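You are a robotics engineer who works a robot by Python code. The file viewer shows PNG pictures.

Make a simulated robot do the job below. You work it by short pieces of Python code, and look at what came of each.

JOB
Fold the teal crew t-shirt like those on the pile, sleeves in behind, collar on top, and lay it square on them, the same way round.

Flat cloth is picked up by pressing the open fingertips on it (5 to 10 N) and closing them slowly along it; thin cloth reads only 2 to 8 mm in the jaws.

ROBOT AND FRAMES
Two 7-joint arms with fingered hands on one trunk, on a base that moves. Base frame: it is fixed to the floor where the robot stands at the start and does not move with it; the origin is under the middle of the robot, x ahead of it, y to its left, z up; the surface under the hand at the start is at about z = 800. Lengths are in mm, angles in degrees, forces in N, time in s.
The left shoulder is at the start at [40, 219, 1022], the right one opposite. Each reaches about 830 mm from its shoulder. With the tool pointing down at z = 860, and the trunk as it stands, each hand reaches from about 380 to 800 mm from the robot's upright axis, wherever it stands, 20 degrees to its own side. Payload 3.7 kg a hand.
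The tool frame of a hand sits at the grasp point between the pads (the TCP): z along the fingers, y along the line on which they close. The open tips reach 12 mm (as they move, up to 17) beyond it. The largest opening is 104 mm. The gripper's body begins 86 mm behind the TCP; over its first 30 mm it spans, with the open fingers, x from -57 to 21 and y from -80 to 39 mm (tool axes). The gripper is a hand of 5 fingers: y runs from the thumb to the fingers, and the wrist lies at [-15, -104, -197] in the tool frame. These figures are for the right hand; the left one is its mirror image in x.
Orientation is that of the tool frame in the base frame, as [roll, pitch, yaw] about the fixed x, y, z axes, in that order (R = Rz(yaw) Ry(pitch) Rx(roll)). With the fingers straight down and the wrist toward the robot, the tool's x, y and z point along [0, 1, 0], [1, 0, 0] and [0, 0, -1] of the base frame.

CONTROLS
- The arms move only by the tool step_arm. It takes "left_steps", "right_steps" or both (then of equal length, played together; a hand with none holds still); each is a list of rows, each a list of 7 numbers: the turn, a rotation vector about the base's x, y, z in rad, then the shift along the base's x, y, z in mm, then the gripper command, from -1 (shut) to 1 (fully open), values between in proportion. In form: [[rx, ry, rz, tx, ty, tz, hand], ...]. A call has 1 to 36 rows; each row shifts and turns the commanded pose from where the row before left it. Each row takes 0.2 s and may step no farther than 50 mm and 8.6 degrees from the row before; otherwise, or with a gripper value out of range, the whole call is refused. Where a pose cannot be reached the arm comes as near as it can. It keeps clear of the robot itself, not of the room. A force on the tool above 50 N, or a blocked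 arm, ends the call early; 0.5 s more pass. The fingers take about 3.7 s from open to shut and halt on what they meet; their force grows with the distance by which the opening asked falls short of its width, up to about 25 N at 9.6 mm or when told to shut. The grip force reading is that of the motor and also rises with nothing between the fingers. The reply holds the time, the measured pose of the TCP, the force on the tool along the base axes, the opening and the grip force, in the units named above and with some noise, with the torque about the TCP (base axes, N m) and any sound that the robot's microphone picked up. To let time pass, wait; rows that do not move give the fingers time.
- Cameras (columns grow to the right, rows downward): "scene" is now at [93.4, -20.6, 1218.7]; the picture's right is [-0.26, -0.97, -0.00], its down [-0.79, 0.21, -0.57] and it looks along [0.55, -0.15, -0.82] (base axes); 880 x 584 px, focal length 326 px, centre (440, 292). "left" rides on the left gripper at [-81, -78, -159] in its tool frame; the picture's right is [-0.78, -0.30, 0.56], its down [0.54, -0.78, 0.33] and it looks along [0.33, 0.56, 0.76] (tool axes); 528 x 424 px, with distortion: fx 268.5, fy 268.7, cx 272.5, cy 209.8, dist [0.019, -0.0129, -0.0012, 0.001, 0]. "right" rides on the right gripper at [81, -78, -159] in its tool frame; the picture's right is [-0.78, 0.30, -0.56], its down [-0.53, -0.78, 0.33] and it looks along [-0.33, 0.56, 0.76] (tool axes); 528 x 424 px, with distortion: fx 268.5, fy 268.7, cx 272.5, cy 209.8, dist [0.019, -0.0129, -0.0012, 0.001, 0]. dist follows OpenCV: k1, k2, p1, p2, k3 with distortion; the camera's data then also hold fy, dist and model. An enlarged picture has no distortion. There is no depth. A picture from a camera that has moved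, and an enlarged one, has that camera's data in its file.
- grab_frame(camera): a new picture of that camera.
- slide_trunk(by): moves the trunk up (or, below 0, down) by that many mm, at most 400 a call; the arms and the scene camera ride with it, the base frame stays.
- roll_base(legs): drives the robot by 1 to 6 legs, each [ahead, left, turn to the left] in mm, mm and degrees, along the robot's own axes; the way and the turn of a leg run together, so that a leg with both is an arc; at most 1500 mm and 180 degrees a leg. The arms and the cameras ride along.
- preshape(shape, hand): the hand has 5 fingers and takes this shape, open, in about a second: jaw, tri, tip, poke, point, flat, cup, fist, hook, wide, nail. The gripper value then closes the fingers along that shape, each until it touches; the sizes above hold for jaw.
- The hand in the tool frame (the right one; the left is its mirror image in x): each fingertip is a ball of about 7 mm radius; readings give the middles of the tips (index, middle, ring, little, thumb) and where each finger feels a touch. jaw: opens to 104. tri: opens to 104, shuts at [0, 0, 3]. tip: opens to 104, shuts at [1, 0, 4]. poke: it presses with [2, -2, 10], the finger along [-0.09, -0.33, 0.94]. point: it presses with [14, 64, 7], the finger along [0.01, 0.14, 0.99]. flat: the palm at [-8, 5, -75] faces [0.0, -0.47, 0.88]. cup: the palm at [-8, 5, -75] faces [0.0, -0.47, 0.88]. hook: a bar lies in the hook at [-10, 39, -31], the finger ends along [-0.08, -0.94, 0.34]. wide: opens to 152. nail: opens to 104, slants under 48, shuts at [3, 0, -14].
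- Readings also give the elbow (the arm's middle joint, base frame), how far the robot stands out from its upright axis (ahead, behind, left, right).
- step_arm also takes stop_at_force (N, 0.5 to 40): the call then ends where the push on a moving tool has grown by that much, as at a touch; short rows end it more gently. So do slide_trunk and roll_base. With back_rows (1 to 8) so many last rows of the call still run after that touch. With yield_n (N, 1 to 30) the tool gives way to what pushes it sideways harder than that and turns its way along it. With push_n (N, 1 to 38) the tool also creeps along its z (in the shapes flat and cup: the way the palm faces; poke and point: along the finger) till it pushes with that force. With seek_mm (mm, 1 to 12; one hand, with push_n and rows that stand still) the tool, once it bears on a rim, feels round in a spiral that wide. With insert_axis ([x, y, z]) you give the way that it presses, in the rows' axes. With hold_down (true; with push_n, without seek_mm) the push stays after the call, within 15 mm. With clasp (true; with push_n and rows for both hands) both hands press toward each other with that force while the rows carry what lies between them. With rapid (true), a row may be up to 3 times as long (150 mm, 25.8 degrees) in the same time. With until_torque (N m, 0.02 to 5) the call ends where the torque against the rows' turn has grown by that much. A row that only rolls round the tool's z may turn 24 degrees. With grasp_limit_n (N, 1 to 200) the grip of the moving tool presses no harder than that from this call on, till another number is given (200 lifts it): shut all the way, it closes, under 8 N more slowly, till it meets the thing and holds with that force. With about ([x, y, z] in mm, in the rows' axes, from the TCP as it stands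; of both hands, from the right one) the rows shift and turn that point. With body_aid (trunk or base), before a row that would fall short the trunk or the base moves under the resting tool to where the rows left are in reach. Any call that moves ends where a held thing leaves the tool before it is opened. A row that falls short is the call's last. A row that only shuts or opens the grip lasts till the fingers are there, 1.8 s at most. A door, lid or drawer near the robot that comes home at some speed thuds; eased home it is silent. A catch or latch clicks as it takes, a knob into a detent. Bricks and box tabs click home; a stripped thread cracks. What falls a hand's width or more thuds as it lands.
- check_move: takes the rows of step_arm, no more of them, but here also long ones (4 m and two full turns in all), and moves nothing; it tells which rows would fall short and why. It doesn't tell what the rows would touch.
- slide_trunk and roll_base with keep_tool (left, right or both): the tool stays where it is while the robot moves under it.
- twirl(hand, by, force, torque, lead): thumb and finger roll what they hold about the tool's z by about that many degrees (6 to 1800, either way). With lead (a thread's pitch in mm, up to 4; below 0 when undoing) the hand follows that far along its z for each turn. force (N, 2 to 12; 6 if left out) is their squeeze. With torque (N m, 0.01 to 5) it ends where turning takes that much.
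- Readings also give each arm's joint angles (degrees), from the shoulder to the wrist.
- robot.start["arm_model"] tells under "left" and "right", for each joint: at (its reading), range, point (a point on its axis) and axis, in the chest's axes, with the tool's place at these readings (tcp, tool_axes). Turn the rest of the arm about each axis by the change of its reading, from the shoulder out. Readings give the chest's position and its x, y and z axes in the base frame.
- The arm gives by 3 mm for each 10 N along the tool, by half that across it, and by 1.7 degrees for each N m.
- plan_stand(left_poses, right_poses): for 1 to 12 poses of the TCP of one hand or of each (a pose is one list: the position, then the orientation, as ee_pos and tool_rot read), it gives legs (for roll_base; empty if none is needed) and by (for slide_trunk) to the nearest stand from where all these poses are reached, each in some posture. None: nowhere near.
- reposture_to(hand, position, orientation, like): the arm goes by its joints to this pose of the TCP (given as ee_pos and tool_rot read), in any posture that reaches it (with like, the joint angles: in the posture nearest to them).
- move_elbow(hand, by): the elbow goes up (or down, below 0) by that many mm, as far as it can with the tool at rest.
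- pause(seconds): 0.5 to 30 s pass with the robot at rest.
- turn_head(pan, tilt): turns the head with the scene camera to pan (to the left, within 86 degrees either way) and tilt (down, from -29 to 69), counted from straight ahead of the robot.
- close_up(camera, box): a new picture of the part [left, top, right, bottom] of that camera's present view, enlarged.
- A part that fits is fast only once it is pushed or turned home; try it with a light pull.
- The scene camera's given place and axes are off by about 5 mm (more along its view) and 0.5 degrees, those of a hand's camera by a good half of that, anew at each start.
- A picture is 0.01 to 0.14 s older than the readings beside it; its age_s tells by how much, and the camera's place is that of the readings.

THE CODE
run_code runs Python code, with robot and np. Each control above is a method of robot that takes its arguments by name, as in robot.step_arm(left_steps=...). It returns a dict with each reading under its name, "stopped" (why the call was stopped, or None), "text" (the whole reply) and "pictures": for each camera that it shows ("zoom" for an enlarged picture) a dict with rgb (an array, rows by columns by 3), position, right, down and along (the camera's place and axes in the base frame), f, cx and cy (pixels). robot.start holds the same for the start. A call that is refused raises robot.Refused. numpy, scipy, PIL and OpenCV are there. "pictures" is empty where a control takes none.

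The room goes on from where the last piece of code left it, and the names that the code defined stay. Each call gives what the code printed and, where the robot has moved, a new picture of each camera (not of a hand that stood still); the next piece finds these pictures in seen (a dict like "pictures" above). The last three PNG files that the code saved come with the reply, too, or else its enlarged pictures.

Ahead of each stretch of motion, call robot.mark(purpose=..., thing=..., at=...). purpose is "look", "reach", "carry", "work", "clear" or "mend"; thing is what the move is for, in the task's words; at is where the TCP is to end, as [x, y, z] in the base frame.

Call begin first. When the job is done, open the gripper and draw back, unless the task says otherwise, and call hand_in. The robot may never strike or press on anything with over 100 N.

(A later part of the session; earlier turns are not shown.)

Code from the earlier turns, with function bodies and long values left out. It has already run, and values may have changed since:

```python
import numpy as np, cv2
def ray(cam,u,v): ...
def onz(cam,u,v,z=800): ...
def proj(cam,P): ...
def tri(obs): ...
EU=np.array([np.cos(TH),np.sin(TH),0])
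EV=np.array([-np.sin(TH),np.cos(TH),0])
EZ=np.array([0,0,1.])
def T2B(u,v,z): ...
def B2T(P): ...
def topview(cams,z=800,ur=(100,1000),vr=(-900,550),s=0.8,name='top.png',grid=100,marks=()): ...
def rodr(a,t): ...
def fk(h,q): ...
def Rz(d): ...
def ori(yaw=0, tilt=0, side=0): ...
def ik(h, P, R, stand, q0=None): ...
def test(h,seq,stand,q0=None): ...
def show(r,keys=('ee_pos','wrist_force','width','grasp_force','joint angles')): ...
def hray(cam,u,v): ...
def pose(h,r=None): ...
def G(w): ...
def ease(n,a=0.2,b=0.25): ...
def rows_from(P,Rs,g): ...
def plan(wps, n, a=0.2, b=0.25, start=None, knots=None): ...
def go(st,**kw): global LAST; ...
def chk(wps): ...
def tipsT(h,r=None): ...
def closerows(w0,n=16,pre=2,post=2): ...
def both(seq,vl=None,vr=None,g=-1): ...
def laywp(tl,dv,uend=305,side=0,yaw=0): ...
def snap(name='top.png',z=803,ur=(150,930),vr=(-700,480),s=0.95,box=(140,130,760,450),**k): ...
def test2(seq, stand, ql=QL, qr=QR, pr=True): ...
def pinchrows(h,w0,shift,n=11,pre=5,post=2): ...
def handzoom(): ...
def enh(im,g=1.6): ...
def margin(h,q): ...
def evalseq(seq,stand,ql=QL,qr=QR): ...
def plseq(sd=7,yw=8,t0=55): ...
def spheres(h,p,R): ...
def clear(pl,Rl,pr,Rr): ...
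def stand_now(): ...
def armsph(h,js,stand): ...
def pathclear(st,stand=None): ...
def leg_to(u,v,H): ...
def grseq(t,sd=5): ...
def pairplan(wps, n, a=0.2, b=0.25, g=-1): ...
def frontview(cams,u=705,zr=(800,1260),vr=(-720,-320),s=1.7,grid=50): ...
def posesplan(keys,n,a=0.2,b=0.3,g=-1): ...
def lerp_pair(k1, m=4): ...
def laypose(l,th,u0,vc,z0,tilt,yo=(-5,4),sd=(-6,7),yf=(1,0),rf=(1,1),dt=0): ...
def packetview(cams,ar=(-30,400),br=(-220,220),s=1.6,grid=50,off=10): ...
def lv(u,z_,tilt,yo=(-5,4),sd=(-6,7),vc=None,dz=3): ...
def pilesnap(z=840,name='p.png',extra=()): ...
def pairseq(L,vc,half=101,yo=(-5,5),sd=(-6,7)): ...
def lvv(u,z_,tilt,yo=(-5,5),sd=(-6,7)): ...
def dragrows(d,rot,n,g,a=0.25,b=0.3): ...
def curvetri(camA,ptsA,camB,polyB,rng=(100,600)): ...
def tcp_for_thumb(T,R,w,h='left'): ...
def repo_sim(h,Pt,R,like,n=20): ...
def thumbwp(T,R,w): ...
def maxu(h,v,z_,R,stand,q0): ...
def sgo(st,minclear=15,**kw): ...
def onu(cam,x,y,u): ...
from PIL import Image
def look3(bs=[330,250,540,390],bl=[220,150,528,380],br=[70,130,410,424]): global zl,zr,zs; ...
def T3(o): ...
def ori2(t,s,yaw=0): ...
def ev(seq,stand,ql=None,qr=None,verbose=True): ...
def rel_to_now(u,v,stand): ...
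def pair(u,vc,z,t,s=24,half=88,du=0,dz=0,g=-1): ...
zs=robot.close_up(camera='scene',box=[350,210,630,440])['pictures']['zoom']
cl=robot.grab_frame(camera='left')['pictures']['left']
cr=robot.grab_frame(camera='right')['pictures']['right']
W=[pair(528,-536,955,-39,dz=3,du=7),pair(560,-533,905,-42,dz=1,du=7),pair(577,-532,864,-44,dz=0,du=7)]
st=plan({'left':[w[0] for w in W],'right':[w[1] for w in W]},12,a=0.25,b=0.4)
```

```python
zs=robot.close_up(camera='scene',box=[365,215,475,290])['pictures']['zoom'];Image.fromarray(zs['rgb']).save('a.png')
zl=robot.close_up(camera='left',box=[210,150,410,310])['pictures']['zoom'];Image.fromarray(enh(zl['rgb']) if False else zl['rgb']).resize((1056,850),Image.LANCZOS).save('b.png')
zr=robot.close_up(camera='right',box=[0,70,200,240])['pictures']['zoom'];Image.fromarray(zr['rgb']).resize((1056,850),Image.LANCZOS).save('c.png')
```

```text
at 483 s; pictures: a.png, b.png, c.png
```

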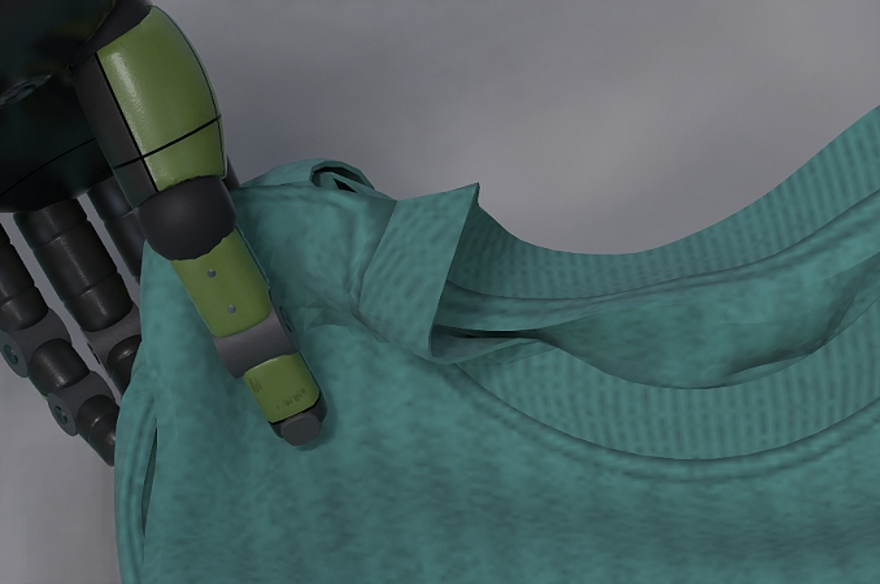

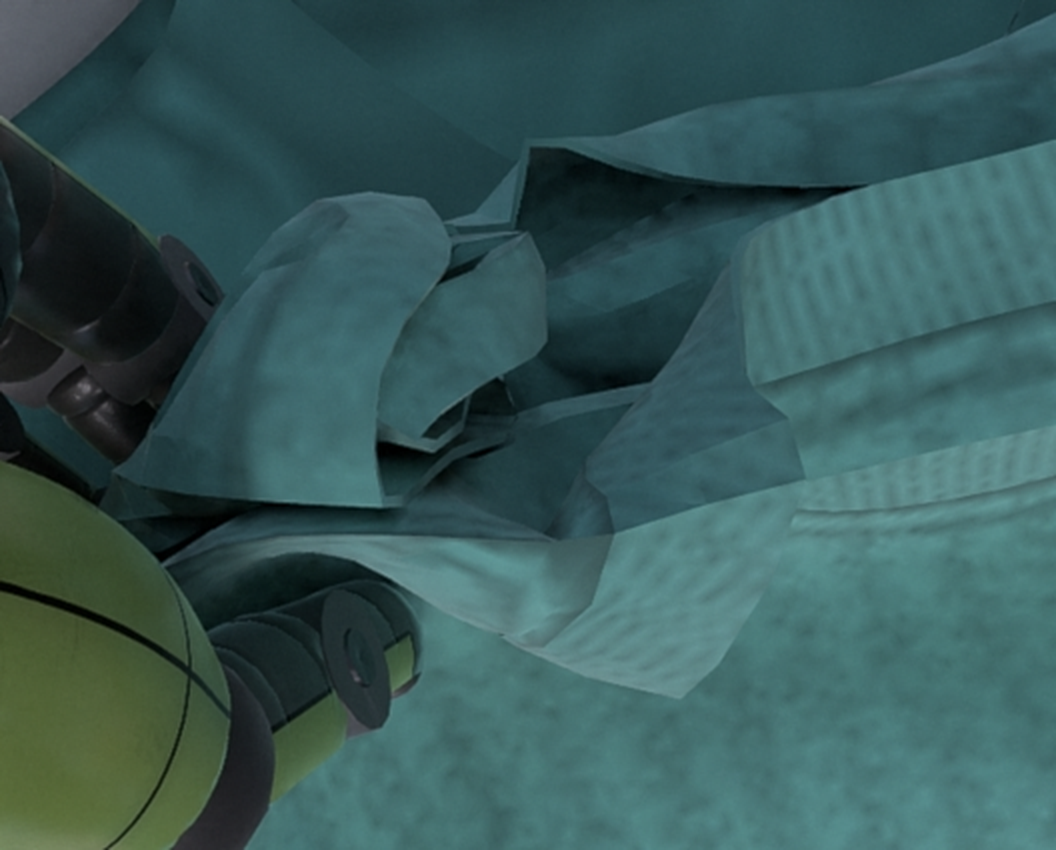

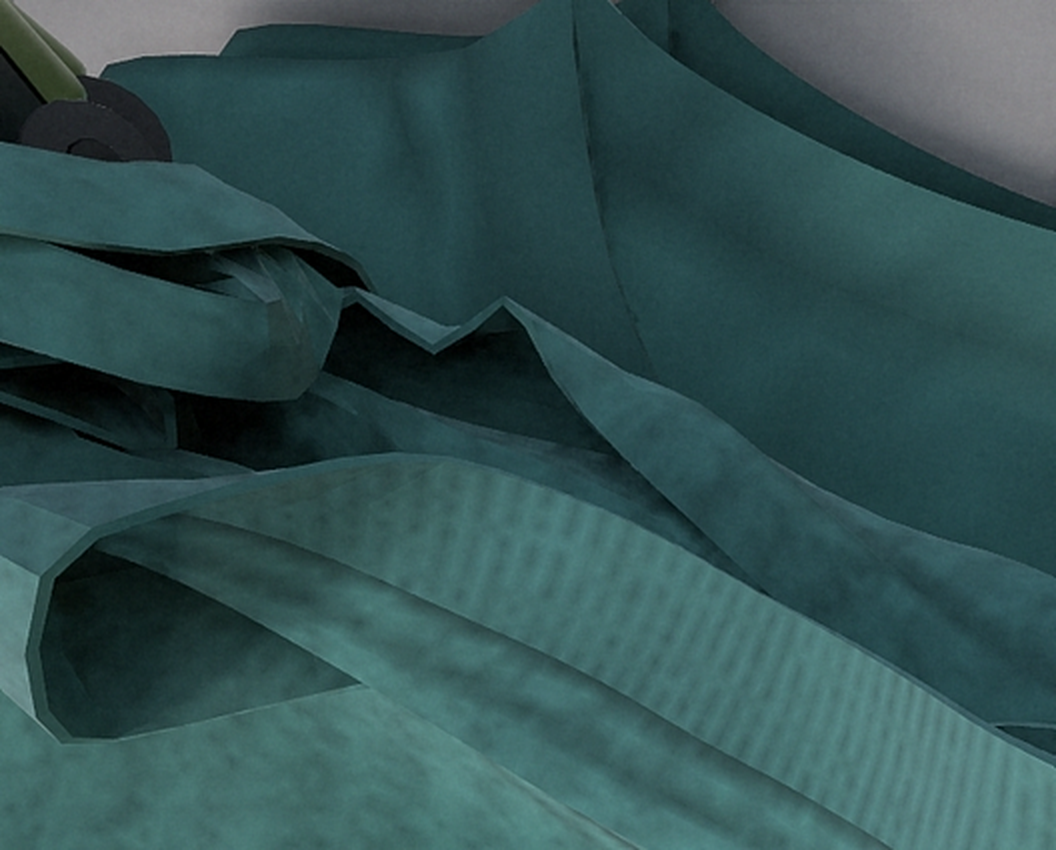

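```python
W=[pair(574,-532,869,-43,du=7,g=G(24)),pair(604,-532,870,-32,du=7,g=G(38)),pair(645,-532,867,-18,du=7,half=87,g=G(40)),pair(692,-531,866,-7,du=7,half=87,g=G(40))]
st=plan({'left':[w[0] for w in W],'right':[w[1] for w in W]},20,a=0.05,b=0.25,knots=np.array([0,.28,.52,.76,1]))
robot.mark(purpose='clear',thing='folded teal t-shirt on the pile',at=[float(x) for x in T2B(*W[-1][1][:3])])
r=sgo(st)
for h in ('left','right'): print(h,[t.round(0) for t in tipsT(h)])
S,ZP=pilesnap(z=850)
```

```text
clear 104
stopped: None clock 487.5
left T [ 688.1 -443.2  865.9] y [ 0.99  0.   -0.13] z [-0.11 -0.41 -0.9 ] F [ 0.6  0.2 -0.3] w 40.2 g 0.1 q [ 76.  26. -76.  69.  64. -57.  61.]
right T [ 695.2 -619.   865.9] y [ 0.99 -0.   -0.12] z [-0.11  0.4  -0.91] F [-1.2  0.1  0.5] w 40.5 g 0.0 q [ 76.  18. -67.  45.  79. -58.  23.]
base [  23.7 -440.6] -7.7 chest z 1107.9 out [760.0, 380.0, 420.0, 380.0]
left [array([ 715., -450.,  862.]), array([ 713., -434.,  854.]), array([ 714., -419.,  850.]), array([ 716., -399.,  855.]), array([ 661., -445.,  867.])]
right [array([ 721., -612.,  862.]), array([ 722., -628.,  855.]), array([ 721., -644.,  852.]), array([ 723., -663.,  856.]), array([ 668., -618.,  866.])]
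at 488 s; pictures: scene, right, left, a.png, p.png
```

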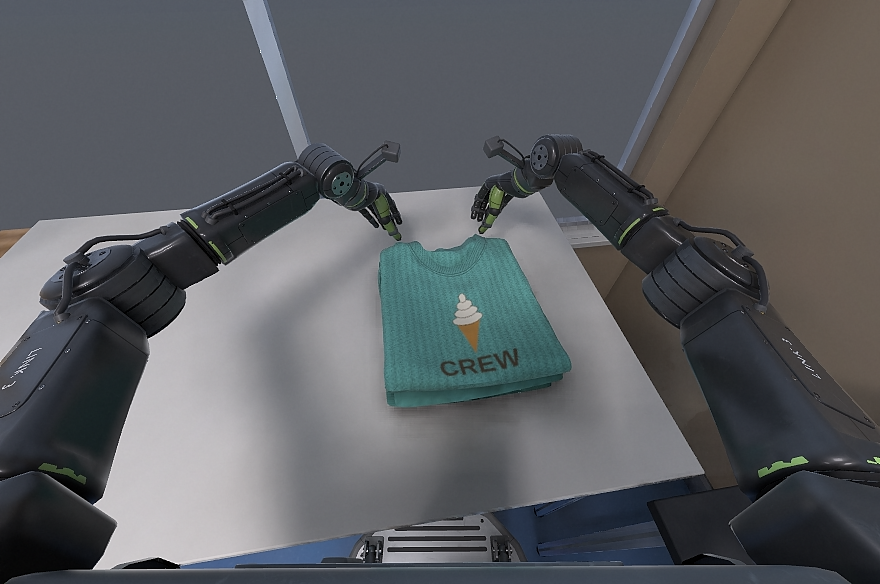

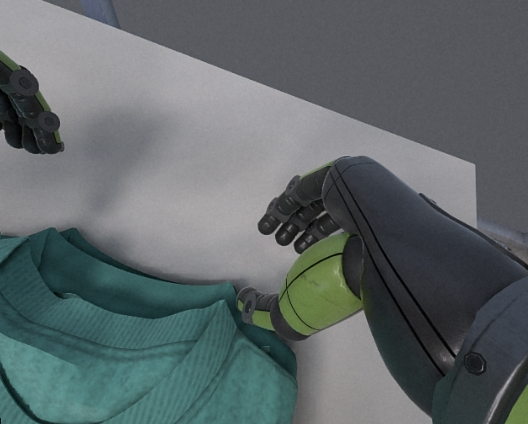

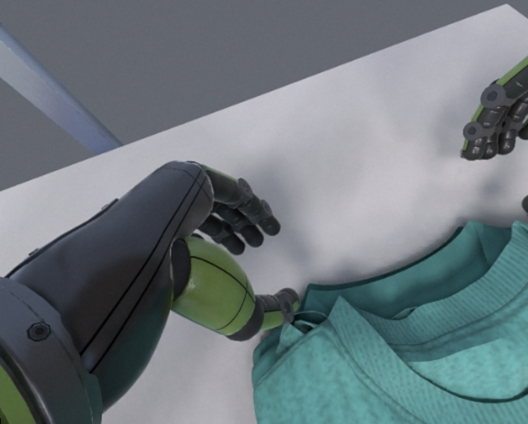

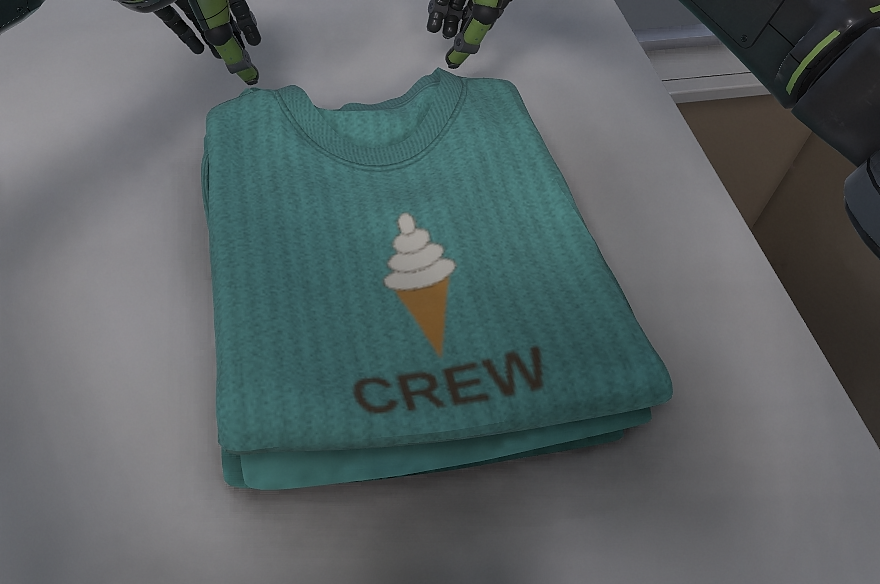

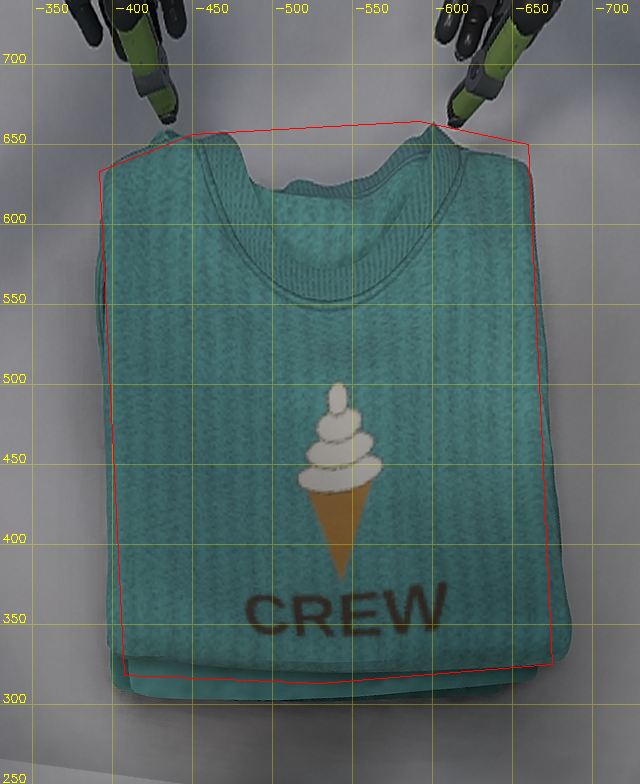

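```python
wl=[(680,-436,925,ori2(-2,-22),G(52)),(590,-385,1020,ori2(5,-16),G(80)),(500,-330,1060,ori2(8,-12),1)]
wr=[(686,-625,925,ori2(-2,22),G(52)),(590,-665,1020,ori2(5,16),G(80)),(480,-700,1060,ori2(8,12),1)]
st=plan({'left':wl,'right':wr},15,a=0.25,b=0.35)
robot.mark(purpose='clear',thing='folded teal t-shirt on the pile',at=[float(x) for x in T2B(*wr[-1][:3])])
r=sgo(st)
S,ZP=pilesnap(z=850)
```

```text
clear 104
stopped: None clock 491.2
left T [ 499.9 -331.1 1060.2] y [ 0.99 -0.01  0.13] z [ 0.13 -0.21 -0.97] F [ 0.4 -0.1 -0.1] w 102.8 g 0.1 q [ 96.  56. -69. 127.  67. -88.  80.]
right T [ 479.8 -700.  1059.6] y [0.99 0.   0.14] z [ 0.14  0.22 -0.97] F [-0.5 -0.   0.3] w 104.0 g 0.1 q [ 87.  62. -61. 118.  75. -75.  52.]
base [  23.7 -440.7] -7.7 chest z 1108.6 out [560.0, 380.0, 540.0, 570.0]
at 491 s; pictures: scene, right, left, a.png, p.png
```

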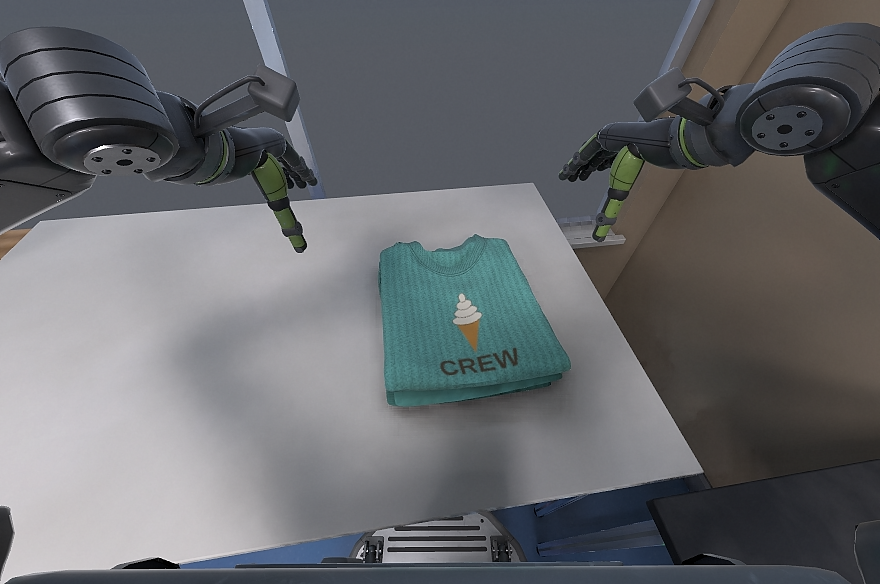

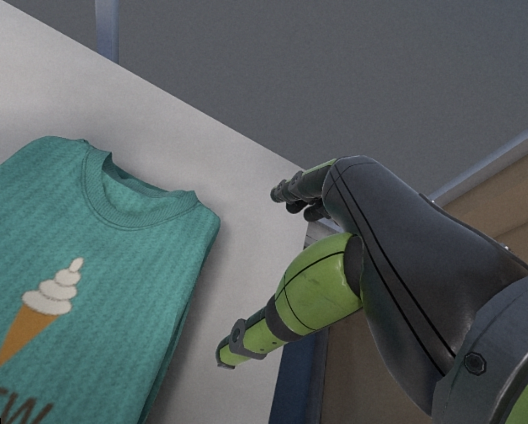

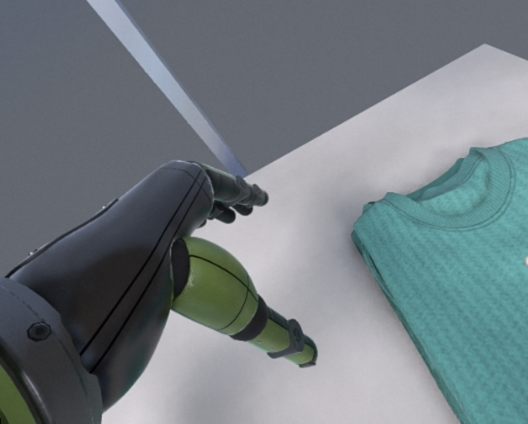

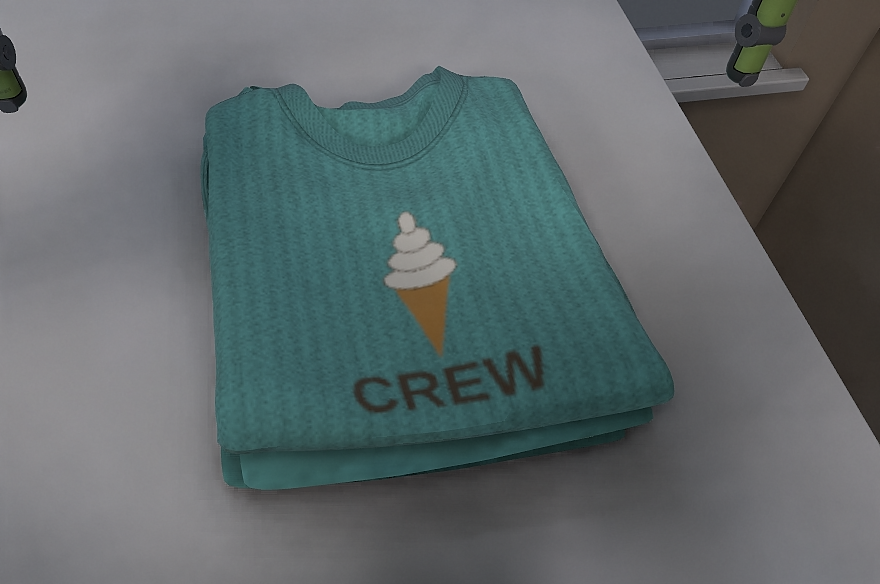

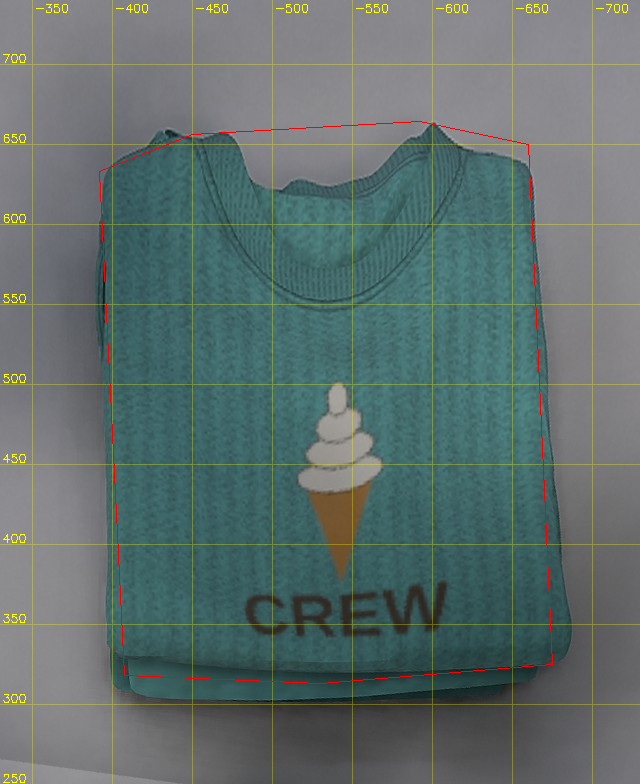

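```python
zl=robot.close_up(camera='left',box=[300,120,528,424])['pictures']['zoom'];Image.fromarray(zl['rgb']).resize((1056,850),Image.LANCZOS).save('b.png')
zr=robot.close_up(camera='right',box=[0,120,260,424])['pictures']['zoom'];Image.fromarray(zr['rgb']).resize((1056,850),Image.LANCZOS).save('c.png')
zs=robot.close_up(camera='scene',box=[350,300,630,450])['pictures']['zoom'];Image.fromarray(zs['rgb']).save('a.png')
cl=robot.grab_frame(camera='left')['pictures']['left'];cr=robot.grab_frame(camera='right')['pictures']['right']
print('tipR',T3([(ZP,440,67),(cl,472,148),(cr,193,191)]))
print('tipL',T3([(ZP,298,86),(cl,389,193),(cr,110,152)]))
print('shR',T3([(ZP,513,81),(cr,220,217)]))
print('shL',T3([(ZP,207,113),(cl,354,226),(cr,38,139)]))
print('cream top',T3([(ZP,406,212),(cr,81,258)]))
for p in [(220,445),(440,438),(673,398)]: print('fold',B2T(onz(ZP,*p,842)).round(0))
print('pile near corner',B2T(onz(zs,143,385,825)).round(0))
```

```text
tipR (array([ 648., -600.,  867.]), [[3.1, -5.6], [-3.3, -0.6], [-2.2, 3.8]])
tipL (array([ 640., -473.,  870.]), [[-1.7, -7.8], [-1.5, -0.9], [-1.3, 5.8]])
shR (array([ 643., -660.,  848.]), [[-3.9, -4.7], [0.4, 3.2]])
shL (array([ 604., -401.,  881.]), [[2.2, -7.0], [-1.8, 2.4], [0.1, 2.8]])
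cream top (array([ 492., -537.,  865.]), [[-3.2, -3.3], [0.5, 2.8]])
fold [ 339. -397.  842.]
fold [ 325. -533.  842.]
fold [ 332. -686.  842.]
pile near corner [ 319. -409.  825.]
at 491 s; pictures: b.png, c.png, a.png
```

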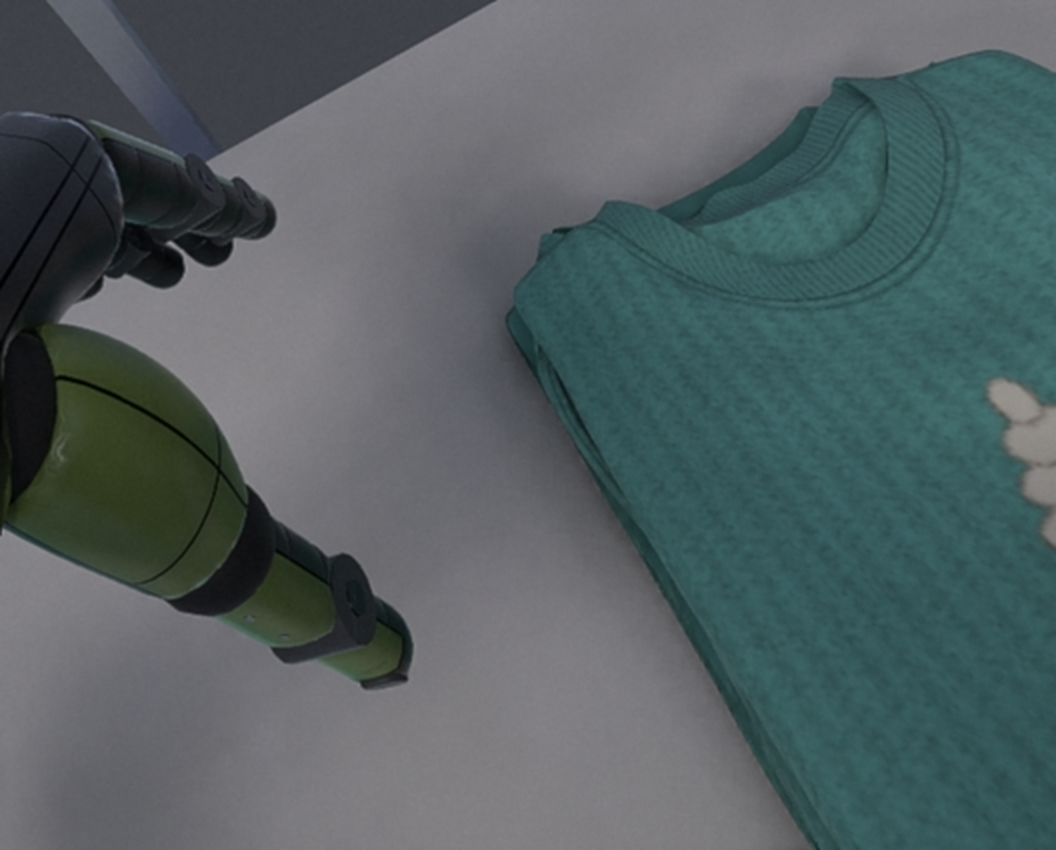

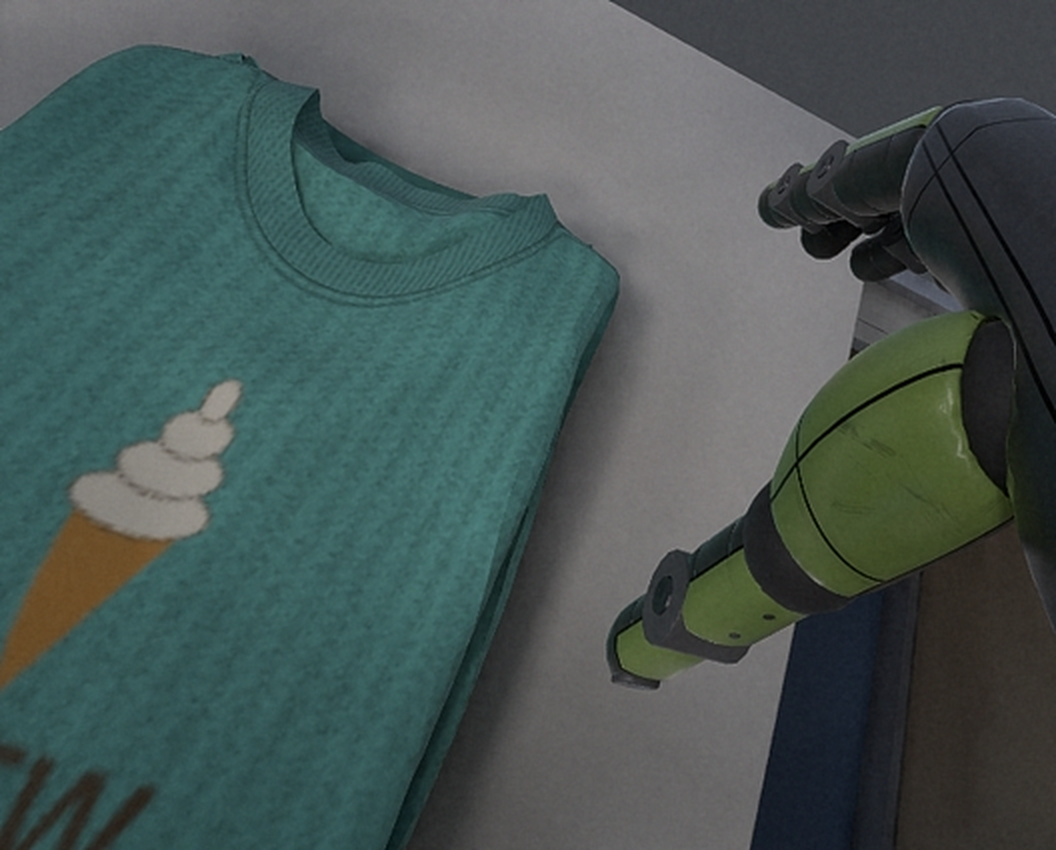

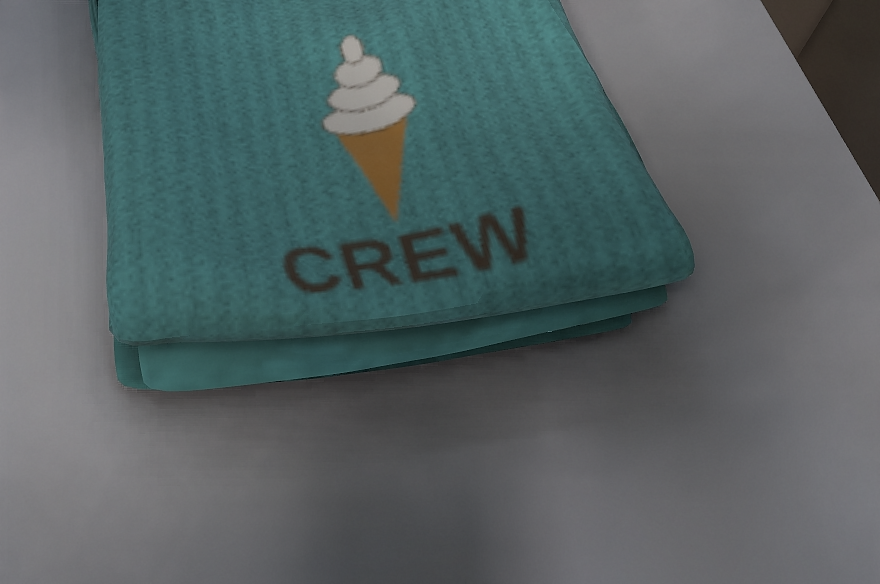

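```python
A=robot.close_up(camera='scene',box=[365,220,545,330])['pictures']['zoom']
B=robot.close_up(camera='left',box=[340,125,528,330])['pictures']['zoom']
C=robot.close_up(camera='right',box=[0,125,235,330])['pictures']['zoom']
us=np.arange(680,460,-1.);vs=np.arange(-370,-700,-1.)
U,V=np.meshgrid(us,vs,indexing='ij')
def warp(c,z,off=(0,0)):
    Pw=(U[...,None]+off[0])*EU+(V[...,None]+off[1])*EV+z*EZ
    q=proj(c,Pw.reshape(-1,3)).reshape(*U.shape,2).astype(np.float32)
    g=cv2.cvtColor(c['rgb'],cv2.COLOR_RGB2GRAY).astype(np.float32)
    w=cv2.remap(g,q[...,0],q[...,1],cv2.INTER_LINEAR,borderValue=0)
    return cv2.GaussianBlur(w,(0,0),1.0)-cv2.GaussianBlur(w,(0,0),3.5)
def ncc(a,b,s=6):
    f=lambda x:cv2.GaussianBlur(x,(0,0),s)
    a=np.clip(a,-4,4);b=np.clip(b,-4,4)
    return f(a*b)/np.sqrt(f(a*a)*f(b*b)+1e-3)
zz=np.arange(810,915,2.)
best=None
for du in range(-16,17,2):
    Cc=np.array([ncc(warp(B,z),warp(C,z,(du,0))) for z in zz[::2]])
    sc_=Cc.max(0)[40:160,40:280].mean()
    if best is None or sc_>best[0]: best=(sc_,du)
    print(du,round(float(sc_),3),end='; ')
res=[]
for du in np.arange(best[1]-1.5,best[1]+1.6,1.):
    res.append(np.array([ncc(warp(B,z),warp(C,z,(du,0))) for z in zz]))
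Cc=np.max(res,0);H=zz[Cc.argmax(0)];Q=Cc.max(0)
print()
print('     ',[int(v) for v in vs[30:310:20]])
for i in range(30,200,15): print(int(us[i]),[int(H[i,j]) if Q[i,j]>0.45 else 0 for j in range(30,310,20)])
Image.fromarray(A['rgb']).save('a.png')
```

```text
-16 0.383; -14 0.381; -12 0.402; -10 0.41; -8 0.425; -6 0.435; -4 0.427; -2 0.416; 0 0.423; 2 0.433; 4 0.433; 6 0.451; 8 0.553; 10 0.555; 12 0.49; 14 0.444; 16 0.425; 
      [-400, -420, -440, -460, -480, -500, -520, -540, -560, -580, -600, -620, -640, -660]
650 [0, 0, 862, 876, 872, 0, 834, 840, 848, 856, 870, 868, 842, 846]
635 [0, 878, 882, 878, 878, 872, 848, 854, 852, 878, 870, 870, 866, 862]
620 [0, 880, 886, 912, 880, 884, 864, 856, 864, 0, 854, 874, 858, 868]
605 [886, 890, 890, 890, 0, 894, 866, 866, 828, 884, 0, 874, 874, 846]
590 [0, 874, 886, 886, 890, 884, 880, 880, 878, 882, 882, 880, 876, 0]
575 [834, 888, 884, 884, 880, 876, 906, 892, 878, 880, 882, 880, 834, 0]
560 [810, 830, 882, 880, 876, 872, 870, 870, 872, 878, 882, 828, 0, 0]
545 [0, 850, 880, 880, 876, 872, 870, 868, 872, 876, 880, 0, 0, 0]
530 [0, 850, 882, 880, 876, 872, 870, 870, 872, 876, 826, 0, 0, 0]
515 [0, 830, 882, 880, 876, 872, 872, 872, 874, 0, 0, 0, 0, 0]
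500 [0, 0, 828, 896, 904, 872, 874, 842, 864, 0, 0, 0, 0, 0]
485 [0, 0, 0, 864, 904, 902, 902, 878, 0, 0, 0, 0, 0, 0]
at 491 s; pictures: a.png
```

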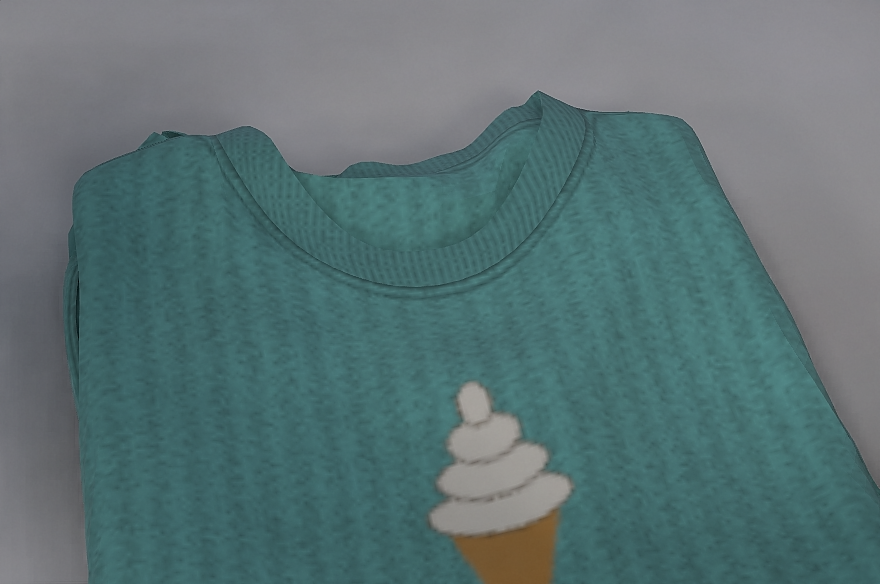

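Request:
hand_in()

```text
Handed in.
```

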